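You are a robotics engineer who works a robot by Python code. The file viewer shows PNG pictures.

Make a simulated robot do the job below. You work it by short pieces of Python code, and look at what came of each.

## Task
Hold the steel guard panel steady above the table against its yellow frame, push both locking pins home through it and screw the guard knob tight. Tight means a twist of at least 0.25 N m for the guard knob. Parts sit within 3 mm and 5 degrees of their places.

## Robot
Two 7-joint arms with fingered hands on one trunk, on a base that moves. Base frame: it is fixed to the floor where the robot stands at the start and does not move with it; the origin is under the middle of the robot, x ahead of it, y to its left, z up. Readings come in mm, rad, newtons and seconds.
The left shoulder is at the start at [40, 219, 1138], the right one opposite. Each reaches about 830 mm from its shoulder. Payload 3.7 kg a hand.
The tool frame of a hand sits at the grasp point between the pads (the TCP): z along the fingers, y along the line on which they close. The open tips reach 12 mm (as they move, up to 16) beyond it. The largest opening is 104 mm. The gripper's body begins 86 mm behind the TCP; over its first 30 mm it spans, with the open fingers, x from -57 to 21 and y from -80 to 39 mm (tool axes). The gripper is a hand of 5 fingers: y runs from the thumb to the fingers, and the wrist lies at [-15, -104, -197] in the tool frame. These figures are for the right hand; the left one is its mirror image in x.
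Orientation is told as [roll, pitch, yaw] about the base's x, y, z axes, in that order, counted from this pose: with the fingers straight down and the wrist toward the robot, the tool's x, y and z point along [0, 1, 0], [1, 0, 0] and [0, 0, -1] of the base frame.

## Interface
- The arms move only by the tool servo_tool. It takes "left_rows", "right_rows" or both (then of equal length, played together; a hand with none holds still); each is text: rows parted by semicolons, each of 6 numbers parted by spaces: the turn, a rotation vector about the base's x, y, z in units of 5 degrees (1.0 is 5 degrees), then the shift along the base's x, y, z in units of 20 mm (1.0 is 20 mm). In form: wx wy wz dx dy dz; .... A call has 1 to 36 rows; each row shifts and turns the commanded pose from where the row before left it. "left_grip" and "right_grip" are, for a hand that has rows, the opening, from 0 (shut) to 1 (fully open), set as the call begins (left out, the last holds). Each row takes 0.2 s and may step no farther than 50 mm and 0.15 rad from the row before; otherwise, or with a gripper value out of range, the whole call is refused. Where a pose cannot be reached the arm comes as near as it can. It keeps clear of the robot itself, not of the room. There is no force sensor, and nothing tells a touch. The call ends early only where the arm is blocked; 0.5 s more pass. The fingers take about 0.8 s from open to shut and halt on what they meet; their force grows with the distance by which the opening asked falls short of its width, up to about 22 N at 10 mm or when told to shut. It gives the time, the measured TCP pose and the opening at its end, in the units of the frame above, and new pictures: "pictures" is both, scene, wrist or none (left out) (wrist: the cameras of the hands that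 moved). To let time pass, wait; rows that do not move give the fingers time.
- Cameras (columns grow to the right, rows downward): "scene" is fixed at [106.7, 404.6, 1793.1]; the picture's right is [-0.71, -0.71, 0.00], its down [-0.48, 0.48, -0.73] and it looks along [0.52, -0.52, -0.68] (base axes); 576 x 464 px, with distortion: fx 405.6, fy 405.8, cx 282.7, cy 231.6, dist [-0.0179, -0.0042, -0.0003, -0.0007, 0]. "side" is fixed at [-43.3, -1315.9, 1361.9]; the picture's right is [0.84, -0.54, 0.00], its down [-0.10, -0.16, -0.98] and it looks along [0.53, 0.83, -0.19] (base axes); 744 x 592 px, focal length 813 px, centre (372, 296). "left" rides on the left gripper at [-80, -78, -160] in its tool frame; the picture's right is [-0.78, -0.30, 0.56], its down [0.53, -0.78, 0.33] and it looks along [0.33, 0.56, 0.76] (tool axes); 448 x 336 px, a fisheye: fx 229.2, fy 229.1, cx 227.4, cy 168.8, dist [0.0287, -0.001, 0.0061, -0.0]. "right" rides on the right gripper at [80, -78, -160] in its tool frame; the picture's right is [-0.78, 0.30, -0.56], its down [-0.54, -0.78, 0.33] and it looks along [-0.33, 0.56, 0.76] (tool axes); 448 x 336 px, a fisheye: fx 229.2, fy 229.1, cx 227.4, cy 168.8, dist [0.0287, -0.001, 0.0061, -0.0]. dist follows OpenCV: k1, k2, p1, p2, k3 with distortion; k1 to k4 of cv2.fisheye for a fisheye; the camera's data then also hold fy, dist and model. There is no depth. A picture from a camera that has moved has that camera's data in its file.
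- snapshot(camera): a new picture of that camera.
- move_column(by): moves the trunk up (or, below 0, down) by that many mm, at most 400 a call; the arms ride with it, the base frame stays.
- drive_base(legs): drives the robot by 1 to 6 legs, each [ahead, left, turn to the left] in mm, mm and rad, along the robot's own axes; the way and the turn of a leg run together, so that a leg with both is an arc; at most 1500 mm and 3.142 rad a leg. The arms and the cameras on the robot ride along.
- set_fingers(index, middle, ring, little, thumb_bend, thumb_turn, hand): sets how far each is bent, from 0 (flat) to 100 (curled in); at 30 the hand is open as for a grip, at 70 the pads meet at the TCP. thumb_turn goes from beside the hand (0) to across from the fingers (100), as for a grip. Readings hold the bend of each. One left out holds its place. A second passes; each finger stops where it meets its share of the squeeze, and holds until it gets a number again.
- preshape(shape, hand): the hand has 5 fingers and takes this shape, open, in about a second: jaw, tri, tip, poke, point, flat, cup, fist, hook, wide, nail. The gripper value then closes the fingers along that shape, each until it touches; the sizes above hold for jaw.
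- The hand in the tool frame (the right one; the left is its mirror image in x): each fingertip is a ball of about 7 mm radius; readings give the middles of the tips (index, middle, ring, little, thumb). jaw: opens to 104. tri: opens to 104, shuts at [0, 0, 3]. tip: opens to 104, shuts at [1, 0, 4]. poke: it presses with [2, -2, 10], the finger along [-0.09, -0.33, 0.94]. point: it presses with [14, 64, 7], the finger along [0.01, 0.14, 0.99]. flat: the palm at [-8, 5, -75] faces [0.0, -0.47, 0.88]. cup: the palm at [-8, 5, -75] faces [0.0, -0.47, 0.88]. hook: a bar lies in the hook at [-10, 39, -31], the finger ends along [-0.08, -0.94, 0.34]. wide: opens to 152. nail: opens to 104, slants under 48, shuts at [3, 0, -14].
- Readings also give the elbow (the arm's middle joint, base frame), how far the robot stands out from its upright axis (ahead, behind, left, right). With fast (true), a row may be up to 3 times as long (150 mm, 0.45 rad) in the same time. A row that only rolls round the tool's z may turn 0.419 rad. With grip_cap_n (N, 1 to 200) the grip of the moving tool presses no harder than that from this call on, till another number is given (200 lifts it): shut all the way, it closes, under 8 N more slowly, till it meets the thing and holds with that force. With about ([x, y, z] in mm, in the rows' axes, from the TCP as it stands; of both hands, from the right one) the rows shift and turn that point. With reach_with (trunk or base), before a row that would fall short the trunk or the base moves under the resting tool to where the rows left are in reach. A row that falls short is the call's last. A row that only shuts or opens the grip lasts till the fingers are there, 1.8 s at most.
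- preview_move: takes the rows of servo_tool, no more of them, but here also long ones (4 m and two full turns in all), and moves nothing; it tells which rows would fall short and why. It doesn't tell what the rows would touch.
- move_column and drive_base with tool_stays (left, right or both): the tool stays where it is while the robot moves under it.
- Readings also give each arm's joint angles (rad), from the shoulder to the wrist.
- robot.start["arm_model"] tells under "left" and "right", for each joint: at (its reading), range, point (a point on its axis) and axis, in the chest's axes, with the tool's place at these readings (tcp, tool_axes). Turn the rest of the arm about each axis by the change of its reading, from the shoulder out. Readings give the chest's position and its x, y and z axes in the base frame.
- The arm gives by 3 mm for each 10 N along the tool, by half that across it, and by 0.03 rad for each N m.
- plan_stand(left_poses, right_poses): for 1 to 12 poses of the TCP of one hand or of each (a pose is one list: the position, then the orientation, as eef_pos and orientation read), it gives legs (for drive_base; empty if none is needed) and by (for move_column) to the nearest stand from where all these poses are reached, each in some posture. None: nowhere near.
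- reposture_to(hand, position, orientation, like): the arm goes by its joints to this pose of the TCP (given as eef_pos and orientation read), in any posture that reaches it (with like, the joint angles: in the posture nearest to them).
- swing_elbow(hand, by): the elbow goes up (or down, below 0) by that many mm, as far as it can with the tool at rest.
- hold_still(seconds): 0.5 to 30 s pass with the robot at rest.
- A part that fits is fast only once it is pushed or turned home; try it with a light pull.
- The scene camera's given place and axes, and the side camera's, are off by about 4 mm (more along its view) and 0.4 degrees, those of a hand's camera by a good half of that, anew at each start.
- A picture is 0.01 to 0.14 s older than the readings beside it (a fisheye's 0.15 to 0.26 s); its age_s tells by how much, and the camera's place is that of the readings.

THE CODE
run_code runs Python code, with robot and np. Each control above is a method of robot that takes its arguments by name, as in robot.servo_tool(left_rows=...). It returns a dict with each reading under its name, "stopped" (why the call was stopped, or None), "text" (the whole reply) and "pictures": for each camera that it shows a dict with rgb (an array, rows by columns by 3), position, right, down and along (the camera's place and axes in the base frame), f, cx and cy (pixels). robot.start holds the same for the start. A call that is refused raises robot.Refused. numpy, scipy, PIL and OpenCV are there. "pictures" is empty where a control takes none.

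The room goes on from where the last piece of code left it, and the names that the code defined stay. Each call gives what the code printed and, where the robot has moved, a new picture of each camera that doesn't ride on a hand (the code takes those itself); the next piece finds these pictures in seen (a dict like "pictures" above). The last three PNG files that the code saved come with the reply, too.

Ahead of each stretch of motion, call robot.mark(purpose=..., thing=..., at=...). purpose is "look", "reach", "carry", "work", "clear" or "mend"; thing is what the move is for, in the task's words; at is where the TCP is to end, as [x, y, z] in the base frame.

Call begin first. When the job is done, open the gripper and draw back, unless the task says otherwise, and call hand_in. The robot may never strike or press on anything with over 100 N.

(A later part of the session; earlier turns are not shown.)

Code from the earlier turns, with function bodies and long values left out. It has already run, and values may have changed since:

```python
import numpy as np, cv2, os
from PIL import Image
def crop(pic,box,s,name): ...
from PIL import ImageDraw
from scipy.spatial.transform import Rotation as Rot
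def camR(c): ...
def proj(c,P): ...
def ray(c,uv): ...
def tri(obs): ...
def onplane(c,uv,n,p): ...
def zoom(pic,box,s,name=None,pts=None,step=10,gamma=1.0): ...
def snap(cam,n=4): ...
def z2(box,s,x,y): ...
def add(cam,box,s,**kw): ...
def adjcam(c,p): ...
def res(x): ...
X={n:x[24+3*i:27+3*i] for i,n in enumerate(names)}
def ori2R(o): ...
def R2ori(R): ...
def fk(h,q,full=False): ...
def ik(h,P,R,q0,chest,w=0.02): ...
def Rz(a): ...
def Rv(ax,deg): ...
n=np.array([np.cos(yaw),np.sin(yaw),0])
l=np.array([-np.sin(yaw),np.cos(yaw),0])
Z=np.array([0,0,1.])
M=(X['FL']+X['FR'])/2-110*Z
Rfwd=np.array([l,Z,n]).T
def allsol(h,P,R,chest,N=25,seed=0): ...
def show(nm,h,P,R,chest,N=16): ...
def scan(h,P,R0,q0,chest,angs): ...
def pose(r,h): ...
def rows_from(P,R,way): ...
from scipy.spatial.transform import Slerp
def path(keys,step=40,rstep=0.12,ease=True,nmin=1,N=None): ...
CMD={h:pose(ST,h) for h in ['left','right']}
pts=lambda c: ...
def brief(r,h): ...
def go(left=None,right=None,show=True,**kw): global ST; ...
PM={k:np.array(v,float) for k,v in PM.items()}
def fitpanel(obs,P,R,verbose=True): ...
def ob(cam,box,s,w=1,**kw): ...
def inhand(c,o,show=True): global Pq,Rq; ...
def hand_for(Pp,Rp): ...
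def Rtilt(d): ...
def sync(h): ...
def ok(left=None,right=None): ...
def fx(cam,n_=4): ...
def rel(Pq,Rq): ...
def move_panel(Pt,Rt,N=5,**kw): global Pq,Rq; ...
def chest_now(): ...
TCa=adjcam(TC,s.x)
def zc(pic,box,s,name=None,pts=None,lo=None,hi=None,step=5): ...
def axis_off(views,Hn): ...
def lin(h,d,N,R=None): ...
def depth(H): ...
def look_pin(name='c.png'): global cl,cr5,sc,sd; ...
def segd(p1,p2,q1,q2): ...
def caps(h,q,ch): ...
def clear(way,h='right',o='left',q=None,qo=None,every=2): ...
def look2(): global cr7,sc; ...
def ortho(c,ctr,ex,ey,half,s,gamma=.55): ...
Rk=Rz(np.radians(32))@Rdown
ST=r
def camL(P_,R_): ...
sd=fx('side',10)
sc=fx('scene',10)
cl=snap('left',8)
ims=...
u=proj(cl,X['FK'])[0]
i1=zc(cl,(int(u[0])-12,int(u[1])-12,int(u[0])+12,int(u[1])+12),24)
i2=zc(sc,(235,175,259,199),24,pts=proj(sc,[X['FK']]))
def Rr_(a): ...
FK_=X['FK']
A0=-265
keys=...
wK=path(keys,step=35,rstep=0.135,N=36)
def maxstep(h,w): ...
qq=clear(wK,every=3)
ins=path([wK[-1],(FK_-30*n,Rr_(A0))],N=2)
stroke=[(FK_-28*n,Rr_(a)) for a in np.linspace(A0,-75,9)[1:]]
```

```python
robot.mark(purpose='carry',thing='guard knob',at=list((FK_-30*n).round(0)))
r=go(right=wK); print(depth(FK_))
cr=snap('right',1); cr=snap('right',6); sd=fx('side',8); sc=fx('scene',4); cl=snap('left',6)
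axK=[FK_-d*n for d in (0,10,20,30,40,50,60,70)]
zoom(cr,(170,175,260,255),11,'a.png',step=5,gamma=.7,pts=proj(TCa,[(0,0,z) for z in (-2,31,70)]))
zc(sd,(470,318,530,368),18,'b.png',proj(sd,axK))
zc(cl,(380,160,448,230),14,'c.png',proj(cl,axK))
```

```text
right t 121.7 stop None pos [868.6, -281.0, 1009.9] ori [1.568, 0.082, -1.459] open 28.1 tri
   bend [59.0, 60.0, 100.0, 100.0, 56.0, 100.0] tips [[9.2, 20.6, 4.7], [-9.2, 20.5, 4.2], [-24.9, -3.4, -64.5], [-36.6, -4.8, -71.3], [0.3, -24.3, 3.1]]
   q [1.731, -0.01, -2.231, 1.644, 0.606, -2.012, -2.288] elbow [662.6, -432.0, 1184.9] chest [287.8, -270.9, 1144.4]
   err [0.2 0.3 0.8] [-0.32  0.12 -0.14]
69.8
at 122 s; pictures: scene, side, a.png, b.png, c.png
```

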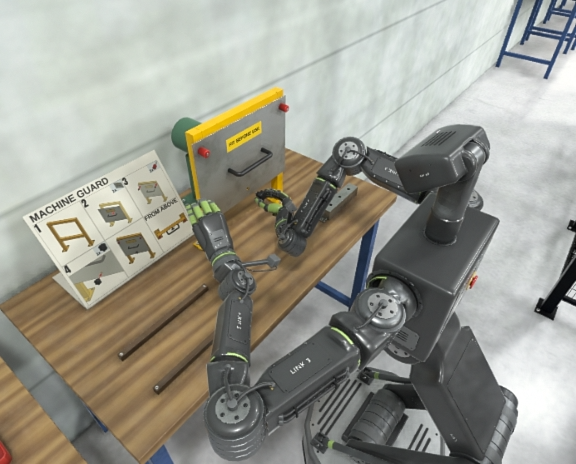

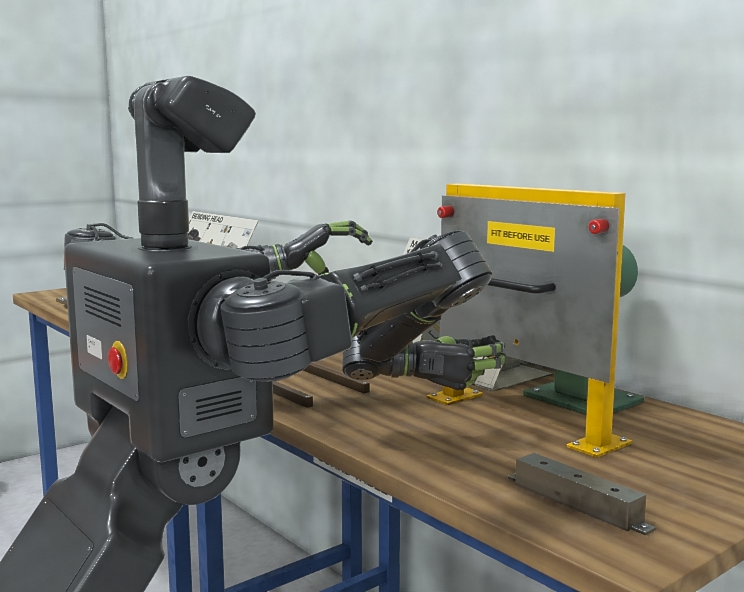

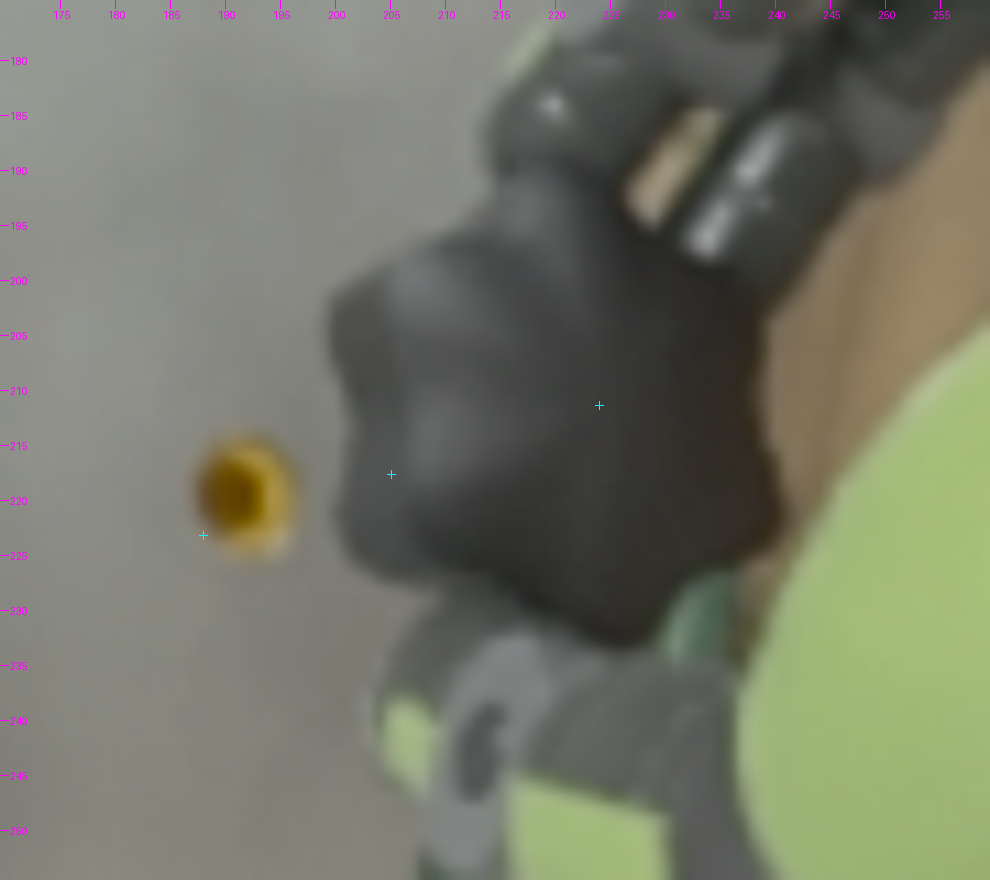

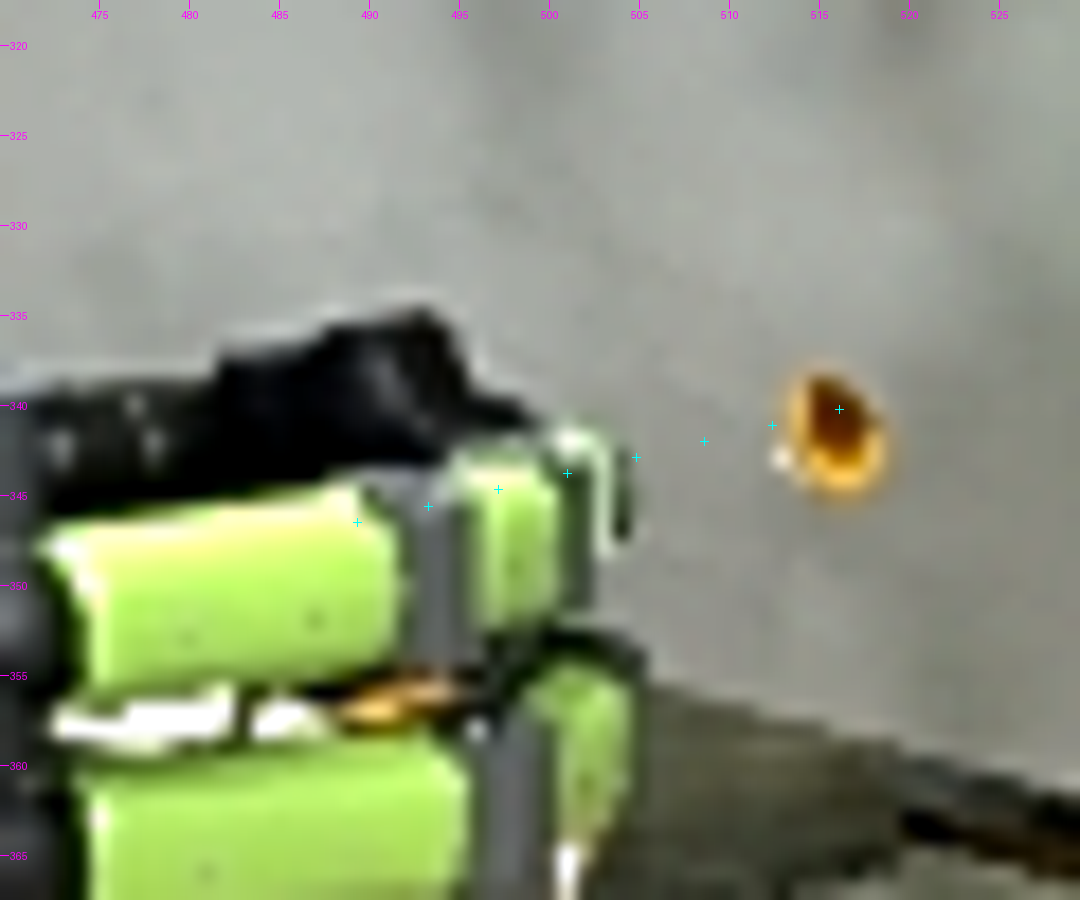

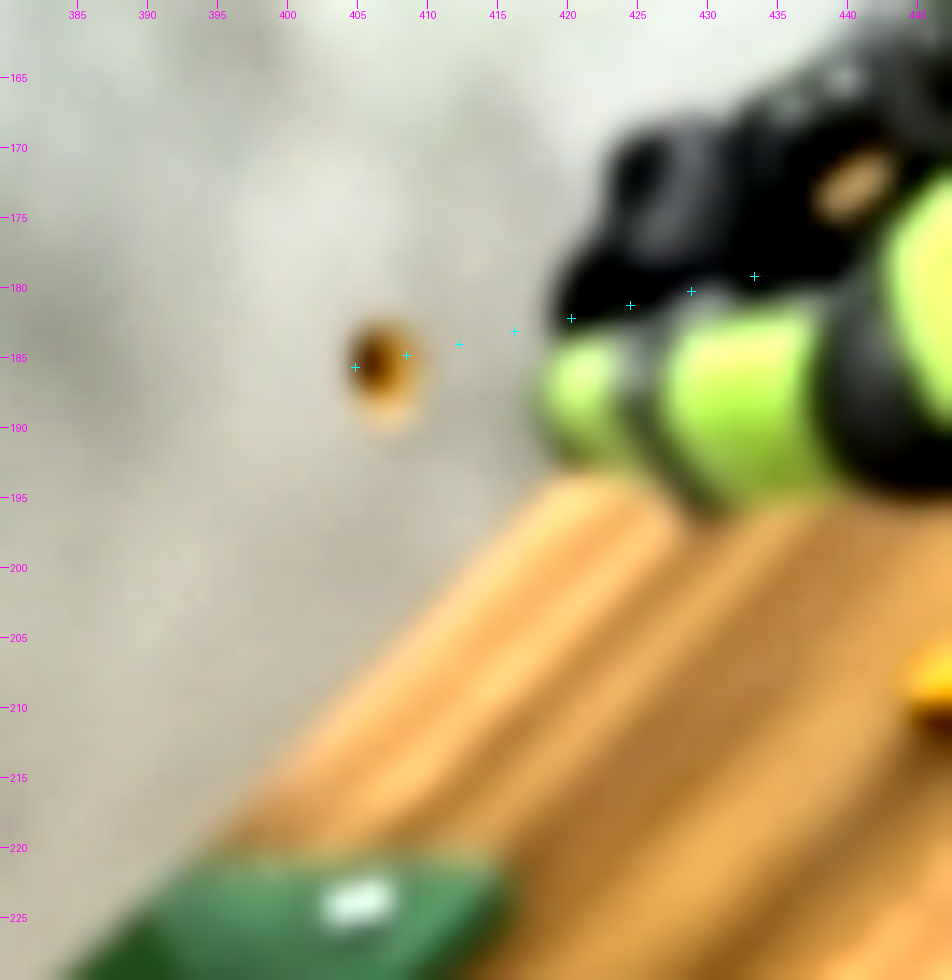

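```python
Hk=onplane(TCa,(190.3,219.5),Z,(0,0,69.8)); Hp=onplane(TCa,(192.1,219.8),Z,(0,0,68.3)); print('thread',Hk,'panel hole',Hp, Rfwd.T@CMD['right'][1]@(Hp-Hk))
for zt in (-3.3,-2.3,-1.3,0):
    lob=np.array([onplane(TCa,uv,Z,(0,0,zt)) for uv in [(220.7,189.5),(238.5,199.8),(240.6,221.5),(225.5,233.3),(206,223.5),(204.5,200.5)]]); print(zt,lob.mean(0).round(2),np.linalg.norm(lob-lob.mean(0),axis=1).mean().round(2))
# rack hole seen after the straight lift, referred to the grasp pose
Hr=onplane(TCa,(179.3,226.0),Z,(0,0,99.6)); print('rack hole',Hr, 'hand shift in tool',Rk.T@np.array([788.2-785.7,-634.9+635.3,0]))
Ph,Rh=pose(ST,'right'); print('by readings',Rh.T@(FK_-Ph))
print('FK by cam pose',onplane(cr,(190.3,219.5),n,FK_)-FK_)
# side view: knob lobes
kn=np.array([[19.3*np.cos(a),19.3*np.sin(a),z] for a in np.radians(np.arange(0,360,60)) for z in (-2.3,7.7)])+np.array([.6,-.7,0])
tw=np.array(ST['right_fingertips'])[[0,1,4]]
zoom(sd,(465,325,525,375),18,'b.png',step=5,gamma=.5,pts=proj(sd,np.vstack([kn,tw])@Rh.T+Ph))
```

```text
thread [-0.69216451  4.99955864 69.8       ] panel hole [-2.2319824   5.18807233 68.3       ] [-0.05359237 -1.55038847 -1.5       ]
-3.3 [ 1.43 -0.9  -3.3 ] 19.14
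-2.3 [ 0.93 -0.42 -2.3 ] 19.26
-1.3 [ 0.42  0.07 -1.3 ] 19.39
0 [-0.23  0.7   0.  ] 19.55
rack hole [-1.39752756  1.30854237 99.6       ] hand shift in tool [-1.24553176  2.2042347   0.        ]
by readings [-0.58780413  0.19120672 69.78348272]
FK by cam pose [ 0.26070813 -2.26728155  0.1129255 ]
at 122 s; pictures: b.png
```

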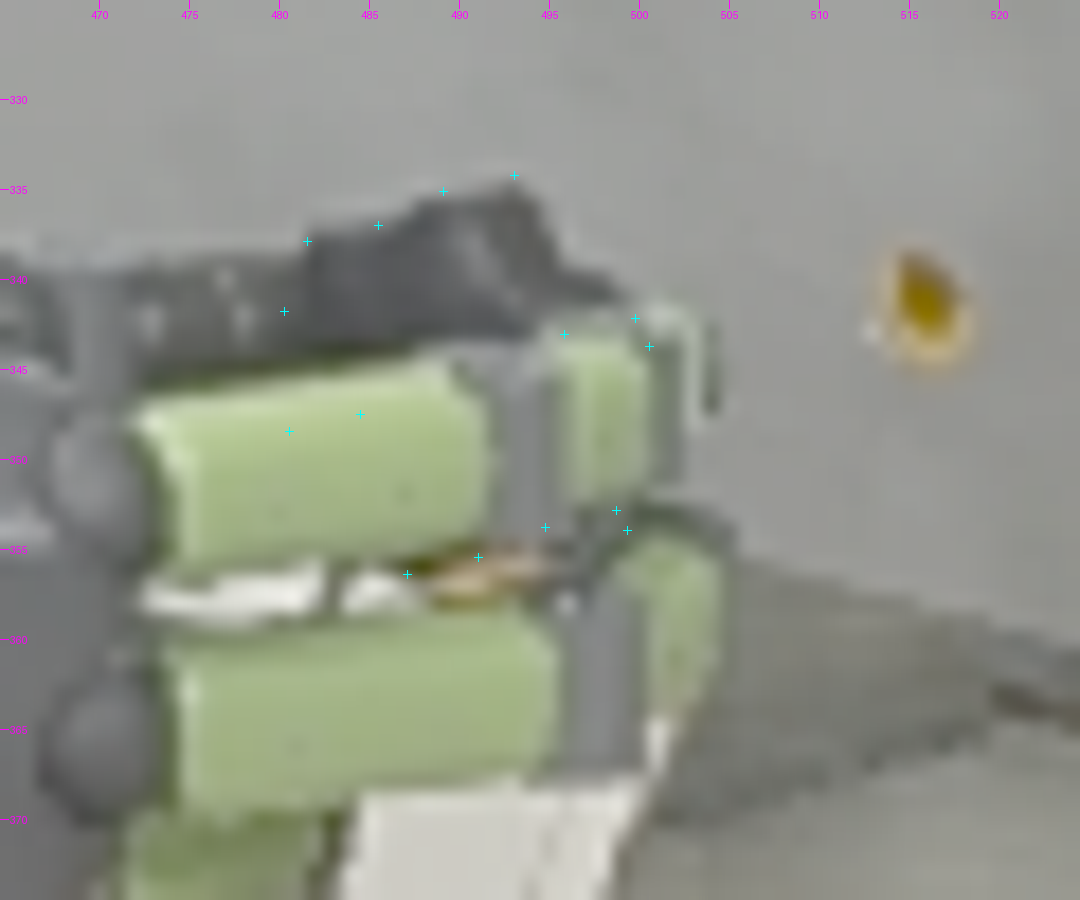

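```python
ka=np.array([0.7,-0.5,0])           # knob axis in the tool frame
P_,R_=CMD['right']
KA=P_+R_@(ka+np.array([0,3.6,0])); KA=KA+((FK_-KA)@n)*n   # commanded point of the knob axis on the frame face
def kpose(d,a): R=Rr_(a); return (KA-d*n-R@ka,R)
print(KA-FK_)
r=go(right=path([CMD['right'],kpose(50,-240)],N=5)); print(depth(FK_))
cr=snap('right',1); cr=snap('right',6); sd=fx('side',10); cl=snap('left',6)
zoom(cr,(170,175,260,255),11,'a.png',step=5,gamma=.7,pts=proj(TCa,[(0,0,z) for z in (-2,31,50)]))
zc(sd,(485,322,525,358),26,'b.png',proj(sd,axK),lo=20,hi=130)
zc(cl,(390,160,448,210),18,'c.png',proj(cl,axK))
```

```text
[ 0.35974833 -3.1285973   0.42715349]
right t 123.2 stop None pos [888.2, -282.9, 1010.9] ori [1.573, 0.525, -1.455] open 28.1 tri
   bend [59.0, 60.0, 100.0, 100.0, 56.0, 100.0] tips [[8.7, 21.9, 4.1], [-8.7, 21.0, 3.4], [-24.9, -3.4, -64.5], [-36.6, -4.8, -71.3], [0.3, -24.3, 3.1]]
   q [1.703, 0.122, -2.039, 1.658, 0.609, -1.841, -2.1] elbow [669.1, -472.7, 1177.6] chest [287.8, -270.9, 1144.4]
   err [-0.5 -0.6  2.2] [ 0.09 -0.1   0.01]
50.5
at 123 s; pictures: scene, side, a.png, b.png, c.png
```

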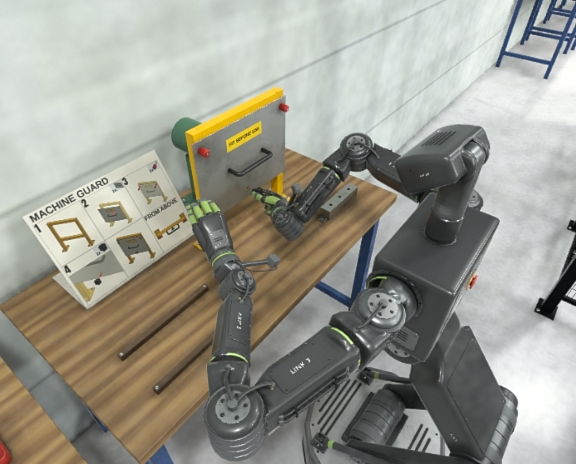

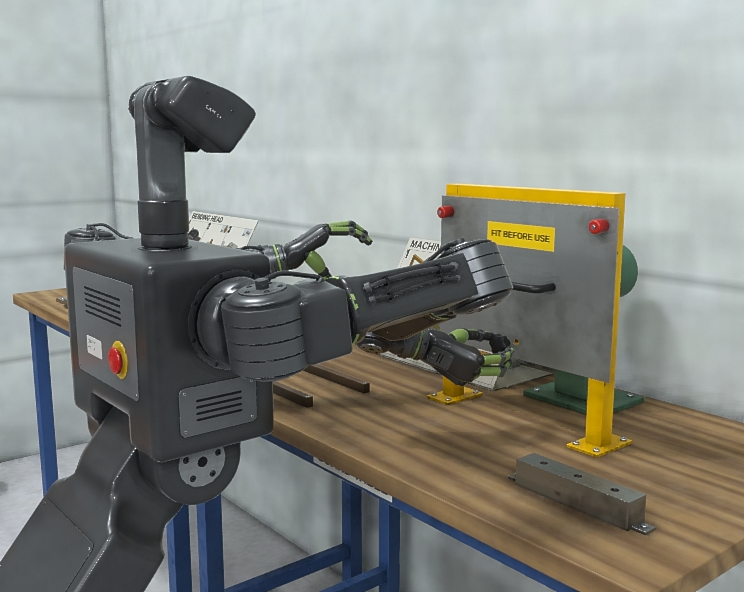

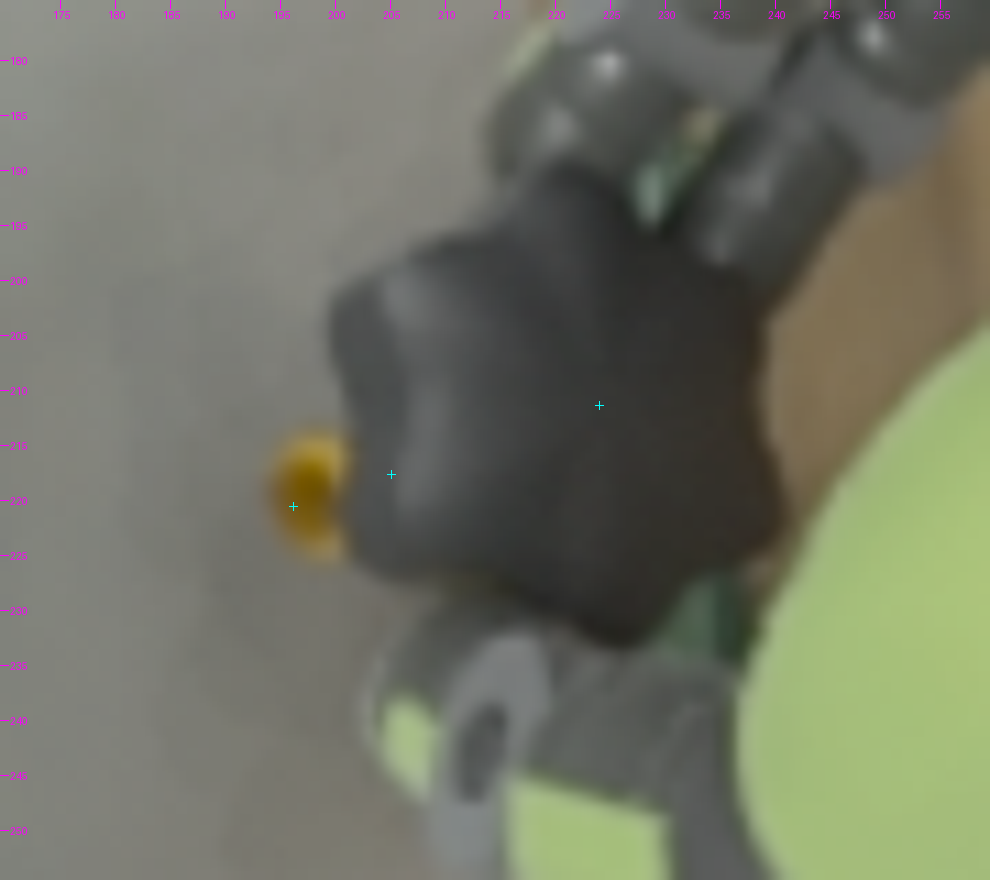

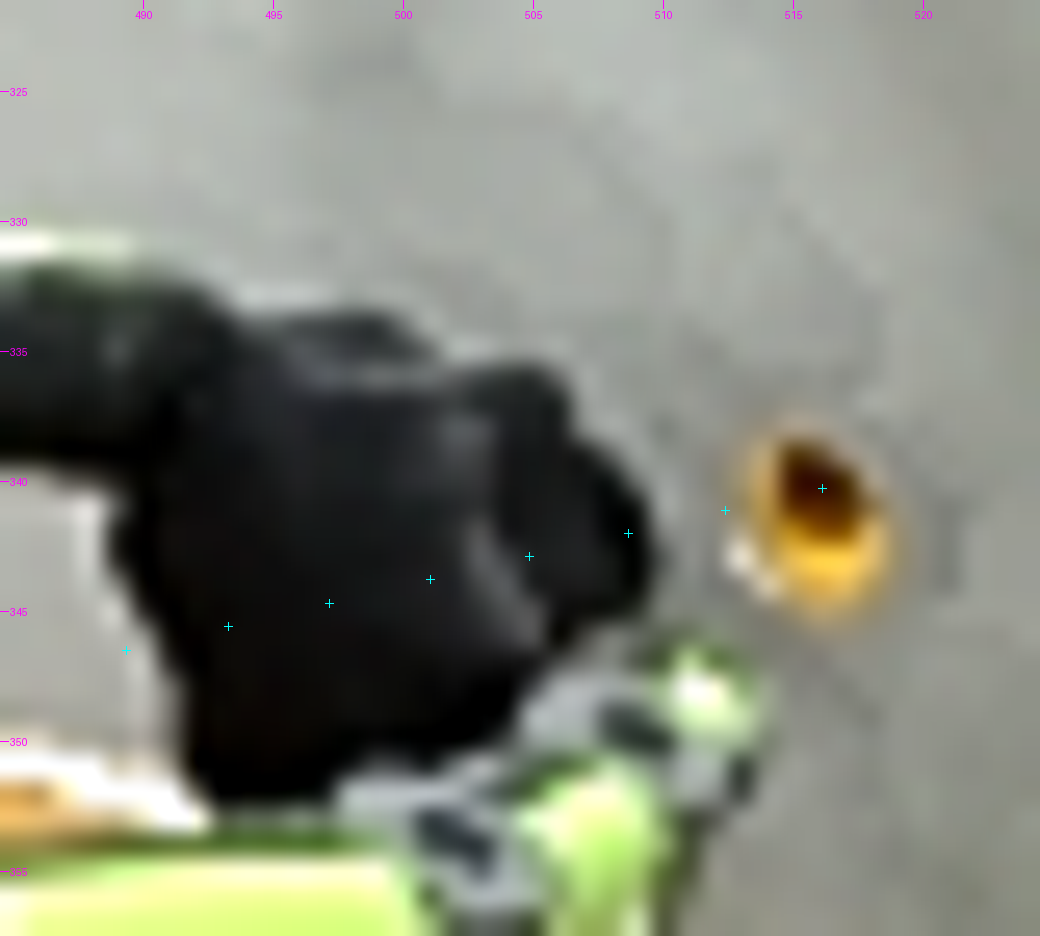

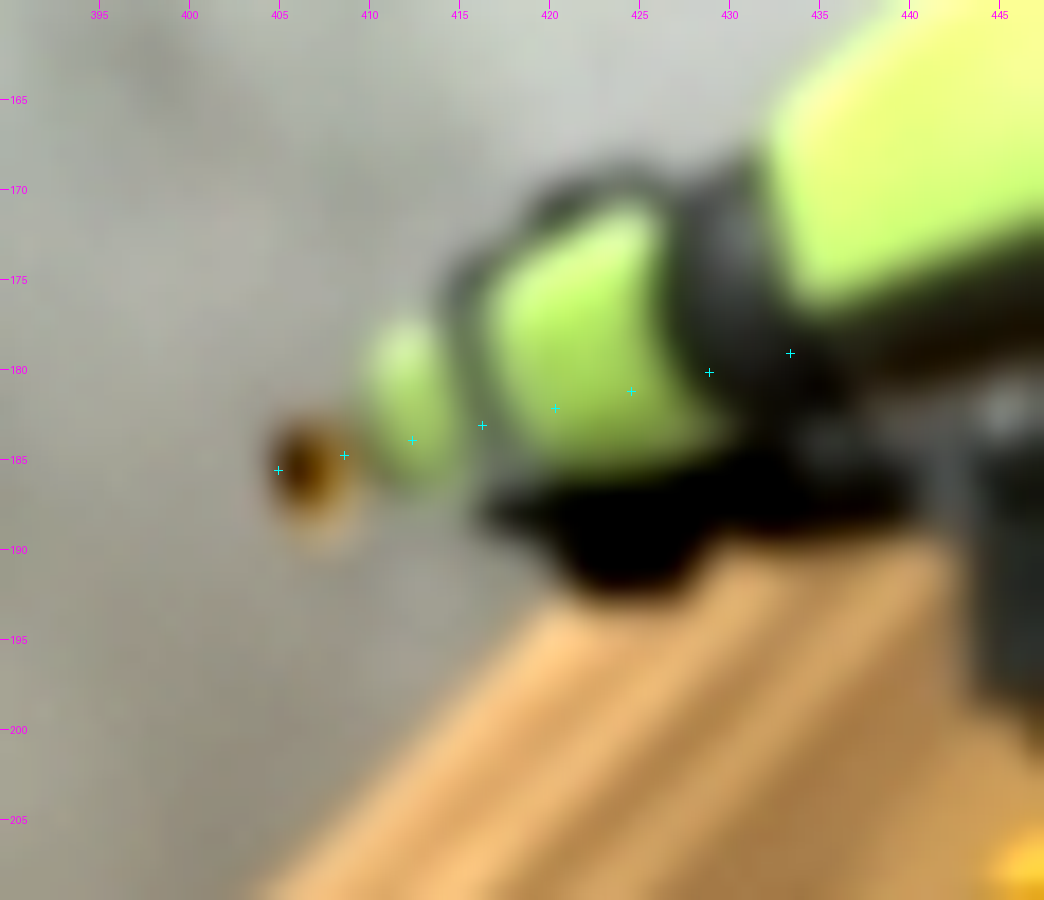

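```python
print(onplane(TCa,(197.6,220.1),Z,(0,0,50.5)))
Ph,Rh=pose(ST,'right'); print('readings: knob axis - hole',Rfwd.T@(Ph+Rh@ka-FK_))
def knob_pts(C,R,ph=0):
    a=np.radians(np.arange(0,360,3)); rr=17.7+1.7*np.cos(6*(a-ph)); out=[]
    for z in (0,10.2): out.append(np.stack([rr*np.cos(a),rr*np.sin(a),z+0*a],1))
    out.append(np.stack([8*np.cos(a),8*np.sin(a),26+0*a],1))
    return [o@R.T+C for o in out]
def overlay(c,box,s,C,R,ph=0,lo=20,hi=130):
    im=zc(c,box,s,lo=lo,hi=hi); d=ImageDraw.Draw(im)
    for o,col in zip(knob_pts(C,R,ph),[(0,255,255),(255,0,255),(255,255,0)]):
        uv=(proj(c,o)-box[:2]+.5)*s; d.line([tuple(p) for p in uv]+[tuple(uv[0])],fill=col)
    return im
overlay(sd,(485,322,525,358),26,FK_-(50.5+2.3)*n,Rh).save('b.png')
overlay(cl,(400,165,448,205),22,FK_-(50.5+2.3)*n+(onplane(cl,(405.9,185.3),n,FK_)-FK_),Rh,lo=10,hi=170).save('c.png')
c_=dict(TCa); c_['rgb']=cr['rgb']; overlay(c_,(188,180,250,240),16,np.array([.9,-.4,-2.3]),np.eye(3),lo=0,hi=110).save('a.png')
```

```text
[-1.46109368  1.42288572 50.5       ]
readings: knob axis - hole [ -3.7307392    2.65230141 -50.52797445]
at 123 s; pictures: b.png, c.png, a.png
```

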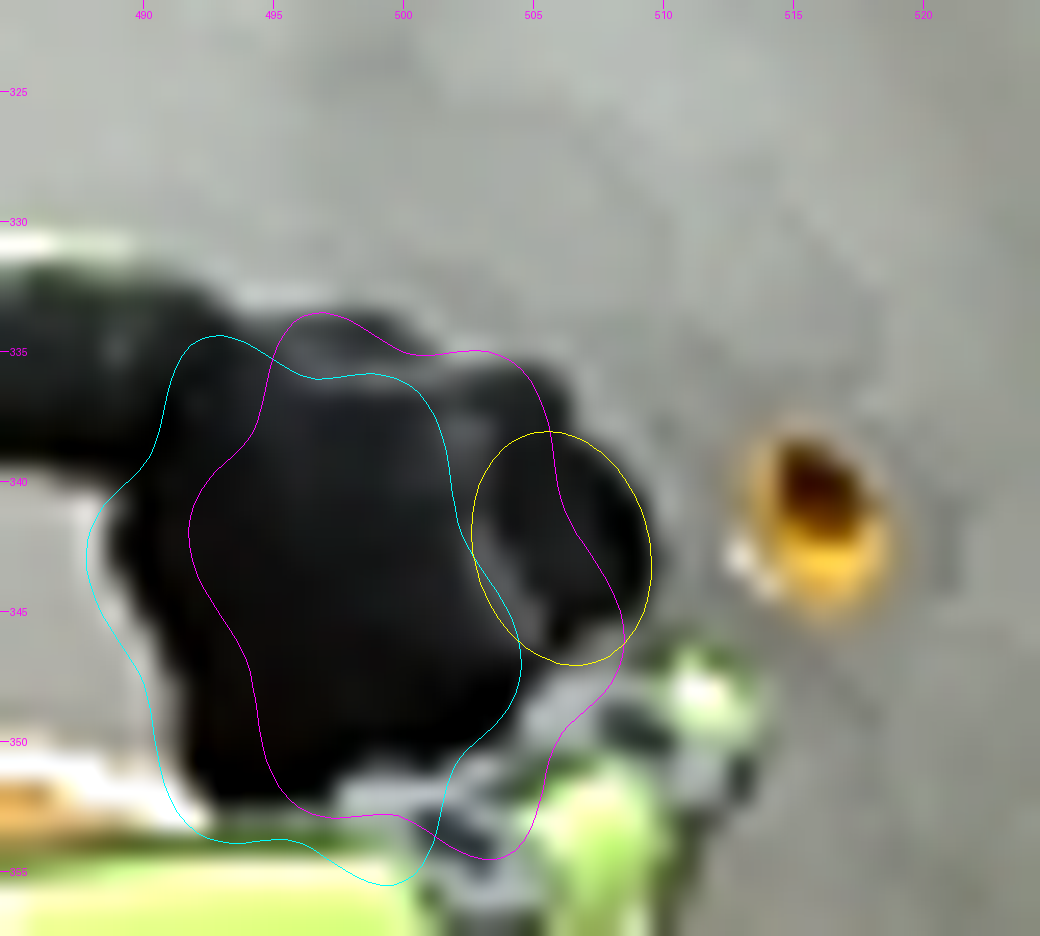

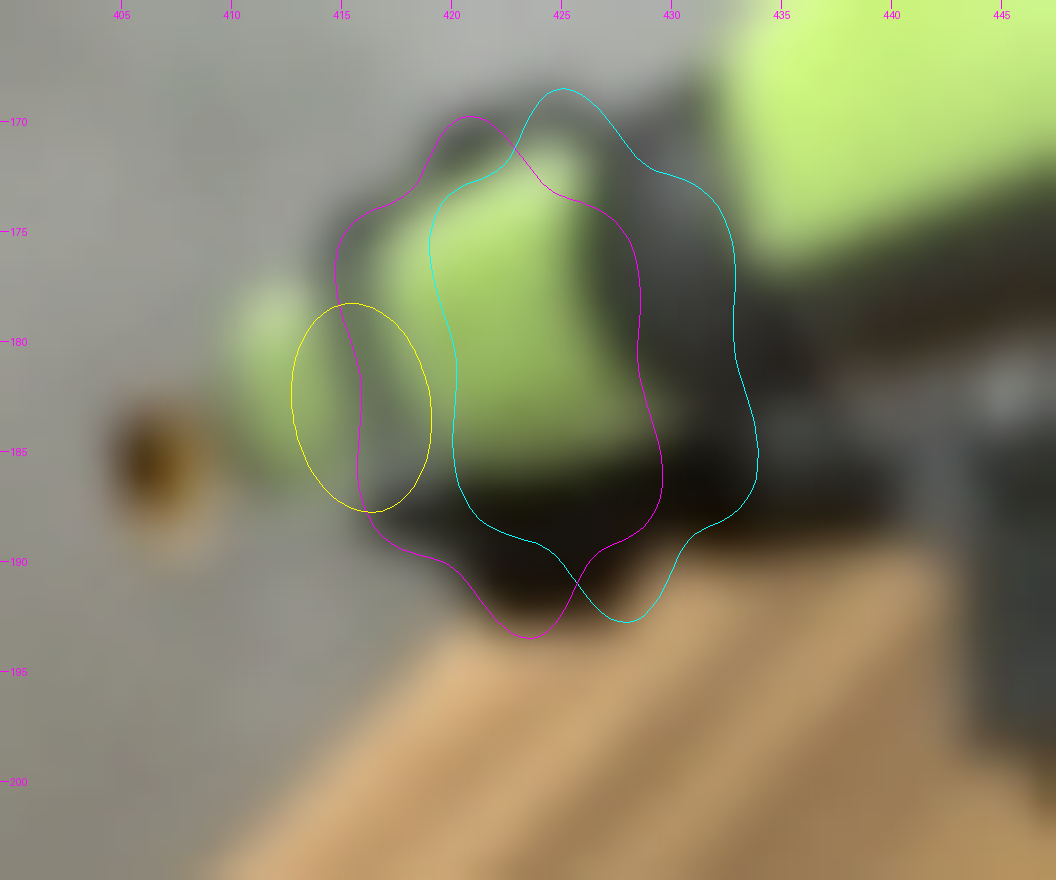

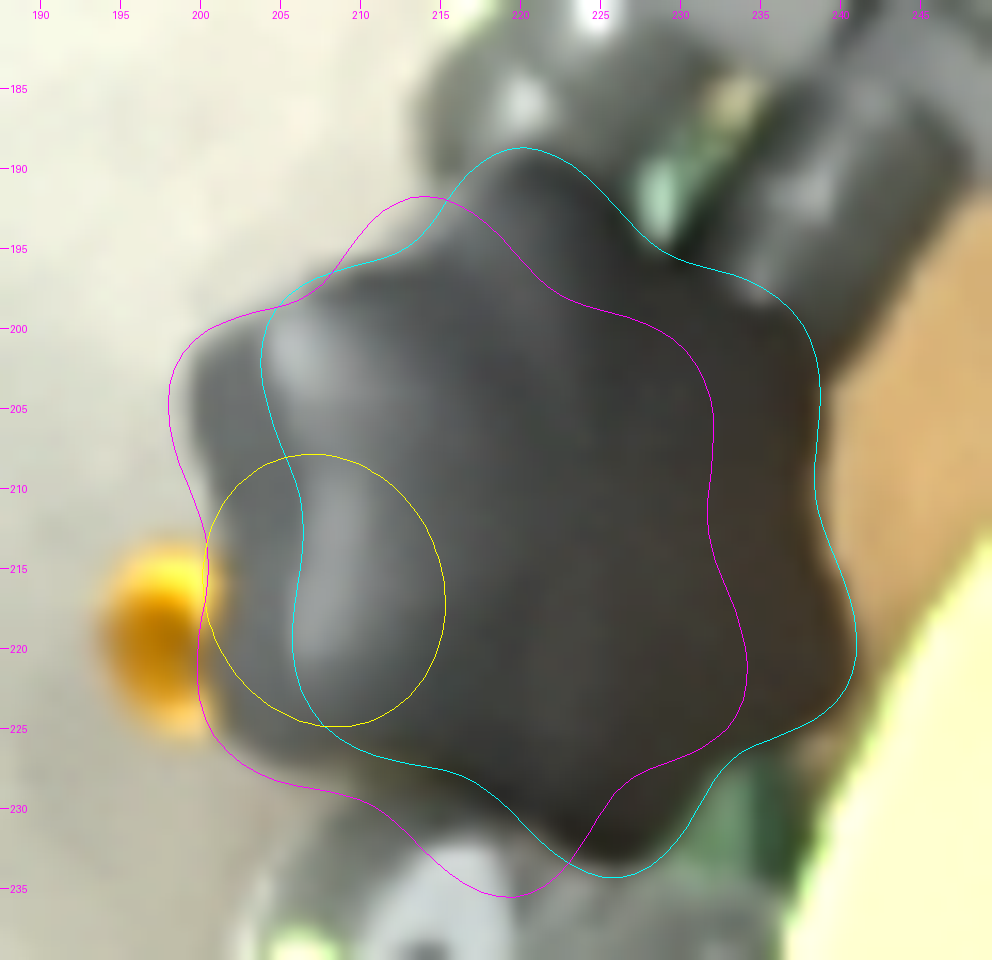

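```python
KA=KA+0.3*l-0.4*Z
robot.mark(purpose='work',thing='guard knob',at=list((FK_-28*n).round(0)))
r=go(right=[kpose(d,-240) for d in (46,41,37,34,32,30.5,29.5)]); print(depth(FK_))
def lookK():
    global cr,sd,cl
    cr=snap('right',1); cr=snap('right',3); sd=fx('side',4); cl=snap('left',2)
    c_=dict(TCa); c_['rgb']=cr['rgb']; Ph,Rh=pose(ST,'right')
    i1=overlay(c_,(188,180,250,240),12,np.array([.9,-.4,-2.3]),np.eye(3),lo=0,hi=110)
    i2=overlay(sd,(490,322,530,358),20,FK_-(depth(FK_))*n,Rh)
    Image.fromarray(np.hstack([np.array(i1),np.array(i2)])).save('a.png')
lookK()
```

```text
right t 124.9 stop None pos [909.1, -278.7, 1009.4] ori [1.57, 0.523, -1.455] open 28.5 tri
   bend [59.0, 60.0, 100.0, 100.0, 56.0, 100.0] tips [[7.9, 22.0, 4.9], [-8.7, 21.0, 3.4], [-24.9, -3.4, -64.5], [-36.6, -4.8, -71.3], [0.3, -24.3, 3.1]]
   q [1.696, 0.11, -2.042, 1.576, 0.6, -1.782, -2.138] elbow [667.9, -469.6, 1177.2] chest [287.7, -270.9, 1144.4]
   err [0.1 0.9 1.1] [-0.04  0.04  0.1 ]
29.3
at 125 s; pictures: scene, side, a.png
```

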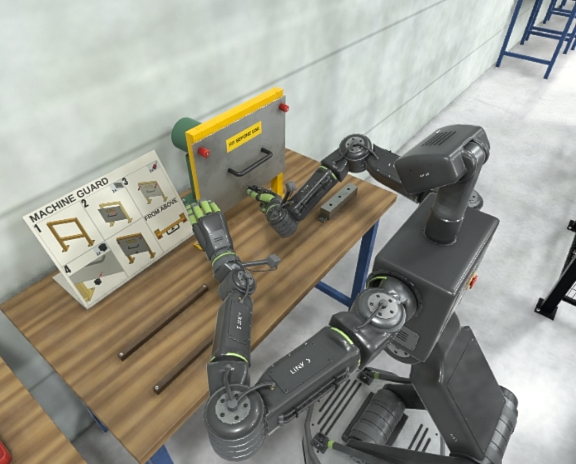

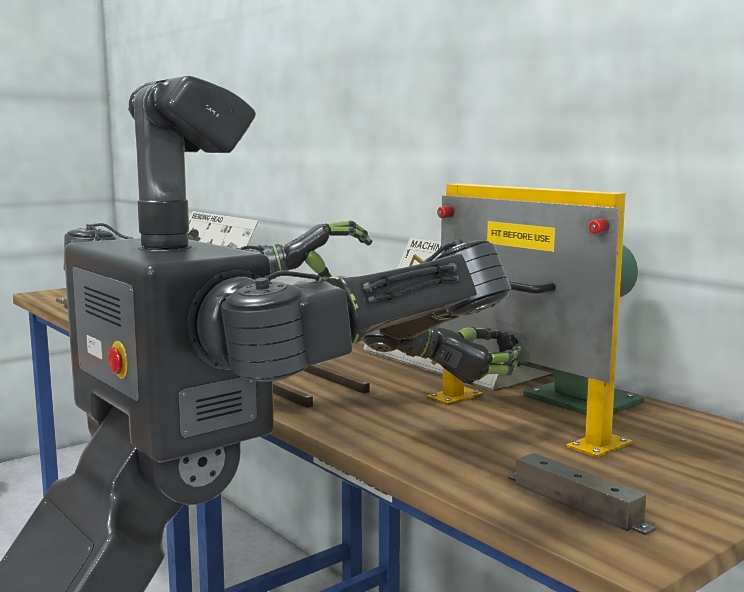

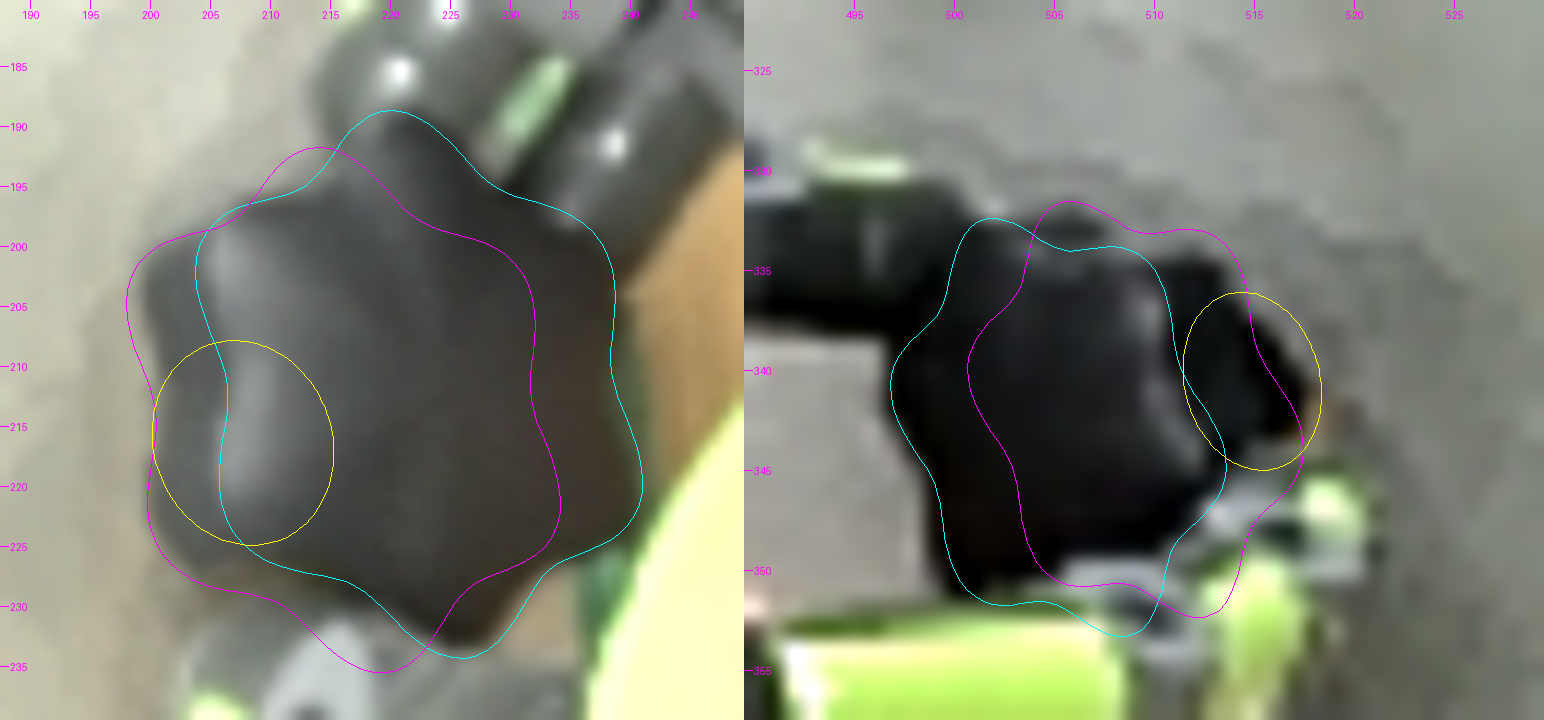

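```python
KA=KA+0.6*Z
r=go(right=[kpose(d,-240) for d in (29,27.7,26.5)]); print(depth(FK_)); lookK()
```

```text
right t 125.7 stop None pos [909.6, -278.5, 1009.4] ori [1.568, 0.523, -1.457] open 28.6 tri
   bend [59.0, 60.0, 100.0, 100.0, 56.0, 100.0] tips [[7.9, 22.0, 4.9], [-8.7, 21.0, 3.4], [-24.9, -3.4, -64.5], [-36.6, -4.8, -71.3], [0.3, -24.3, 3.1]]
   q [1.695, 0.108, -2.042, 1.569, 0.6, -1.778, -2.14] elbow [665.3, -467.4, 1178.9] chest [287.0, -272.7, 1144.7]
   err [-2.4  0.8  0.5] [-0.05  0.13  0.04]
28.8
at 126 s; pictures: scene, side, a.png
```

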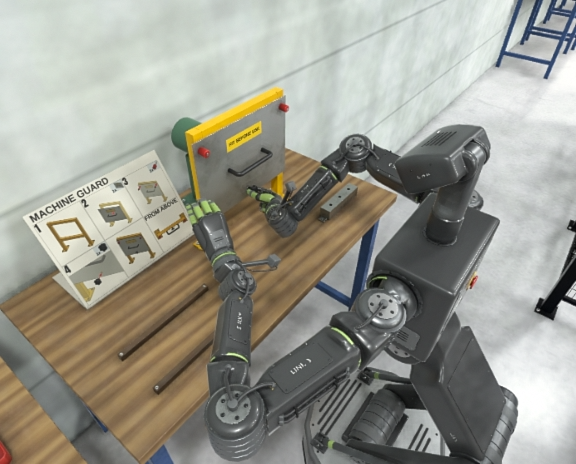

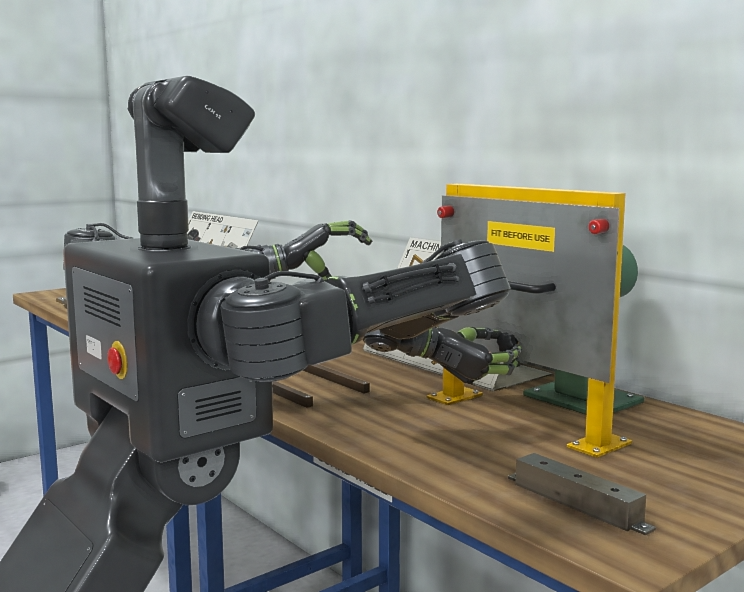

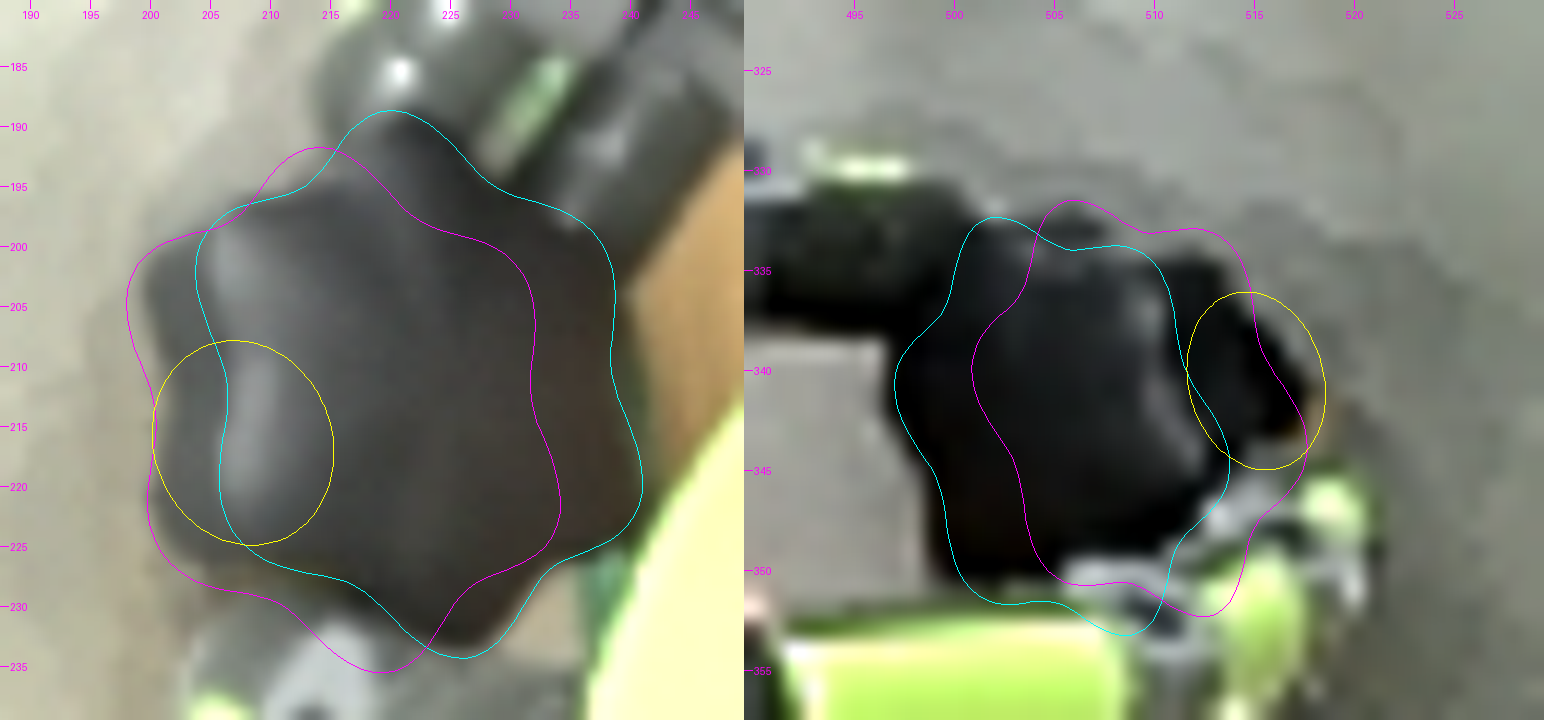

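```python
w=[kpose(26.5-0.5*t,-240+160*t) for t in np.linspace(0,1,21)[1:]]
if ok(right=w):
    r=go(right=w); print(depth(FK_)); lookK()
```

```text
right t 130.1 stop None pos [909.5, -278.9, 1011.2] ori [-1.57, -0.173, 1.684] open 27.9 tri
   bend [59.0, 60.0, 100.0, 100.0, 56.0, 100.0] tips [[8.8, 21.9, 3.6], [-10.2, 21.2, 3.9], [-24.9, -3.4, -64.5], [-36.6, -4.8, -71.3], [0.3, -24.3, 3.1]]
   q [0.649, 0.569, -0.77, 1.819, 0.096, -0.267, -0.695] elbow [546.4, -625.7, 936.0] chest [286.6, -274.9, 1143.9]
   err [-2.9 -0.1  0.7] [-0.09  0.03 -0.07]
28.9
at 130 s; pictures: scene, side, a.png
```

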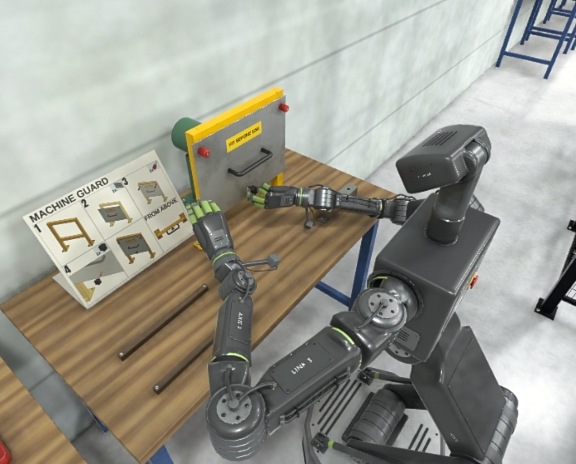

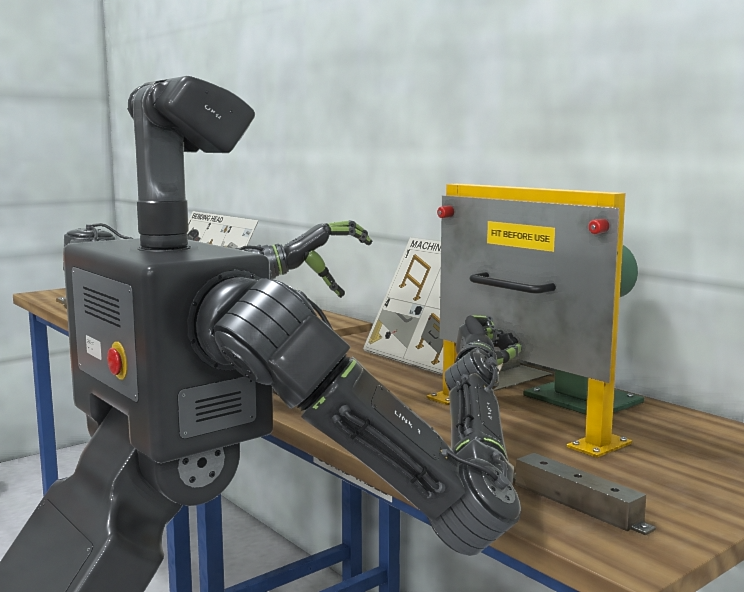

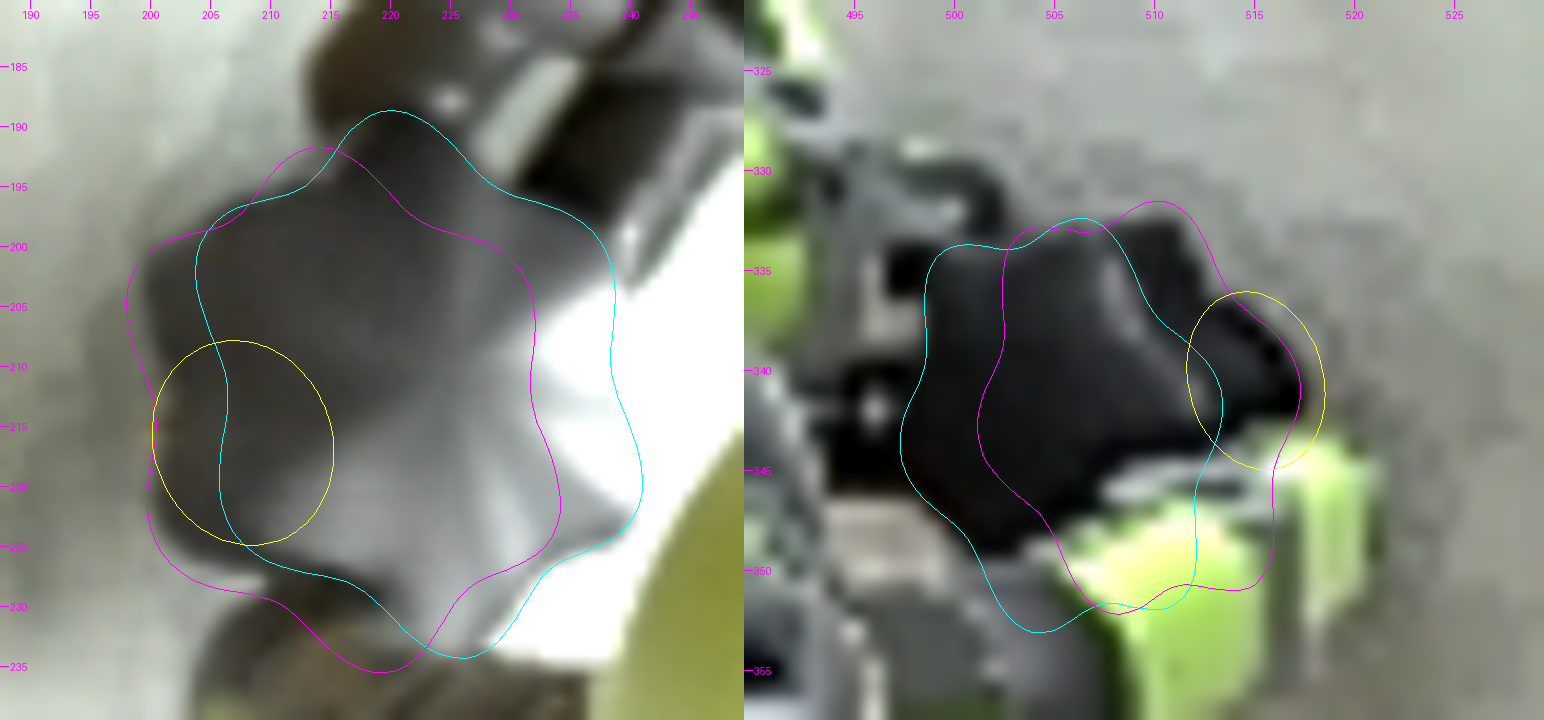

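```python
sd_a=fx('side',8); cl_a=snap('left',6); cr_a=snap('right',4)
r=go(right=[kpose(d,-80) for d in (28,30,31.5)]); print(depth(FK_))
sd_b=fx('side',1); sd_b=fx('side',8); cl_b=snap('left',6); cr_b=snap('right',4)
Ph,Rh=pose(ST,'right')
i1=overlay(sd_a,(490,322,530,358),20,FK_-29*n,Rh); i2=overlay(sd_b,(490,322,530,358),20,FK_-29*n,Rh)
Image.fromarray(np.hstack([np.array(i1),np.array(i2)])).save('a.png')
i1=zc(cl_a,(395,163,440,203),18,lo=10,hi=170); i2=zc(cl_b,(395,163,440,203),18,lo=10,hi=170)
Image.fromarray(np.hstack([np.array(i1),np.array(i2)])).save('b.png')
```

```text
right t 130.8 stop None pos [910.4, -279.5, 1010.8] ori [-1.571, -0.17, 1.681] open 27.8 tri
   bend [58.0, 60.0, 100.0, 100.0, 57.0, 100.0] tips [[8.8, 21.9, 3.6], [-10.2, 21.2, 3.9], [-24.9, -3.4, -64.5], [-36.6, -4.8, -71.3], [0.3, -24.3, 3.1]]
   q [0.644, 0.572, -0.768, 1.829, 0.093, -0.274, -0.696] elbow [541.7, -625.6, 935.2] chest [287.8, -273.4, 1143.8]
   err [ 3.5 -0.1  0.3] [-0.26 -0.04 -0.25]
28.1
at 131 s; pictures: scene, side, a.png, b.png
```

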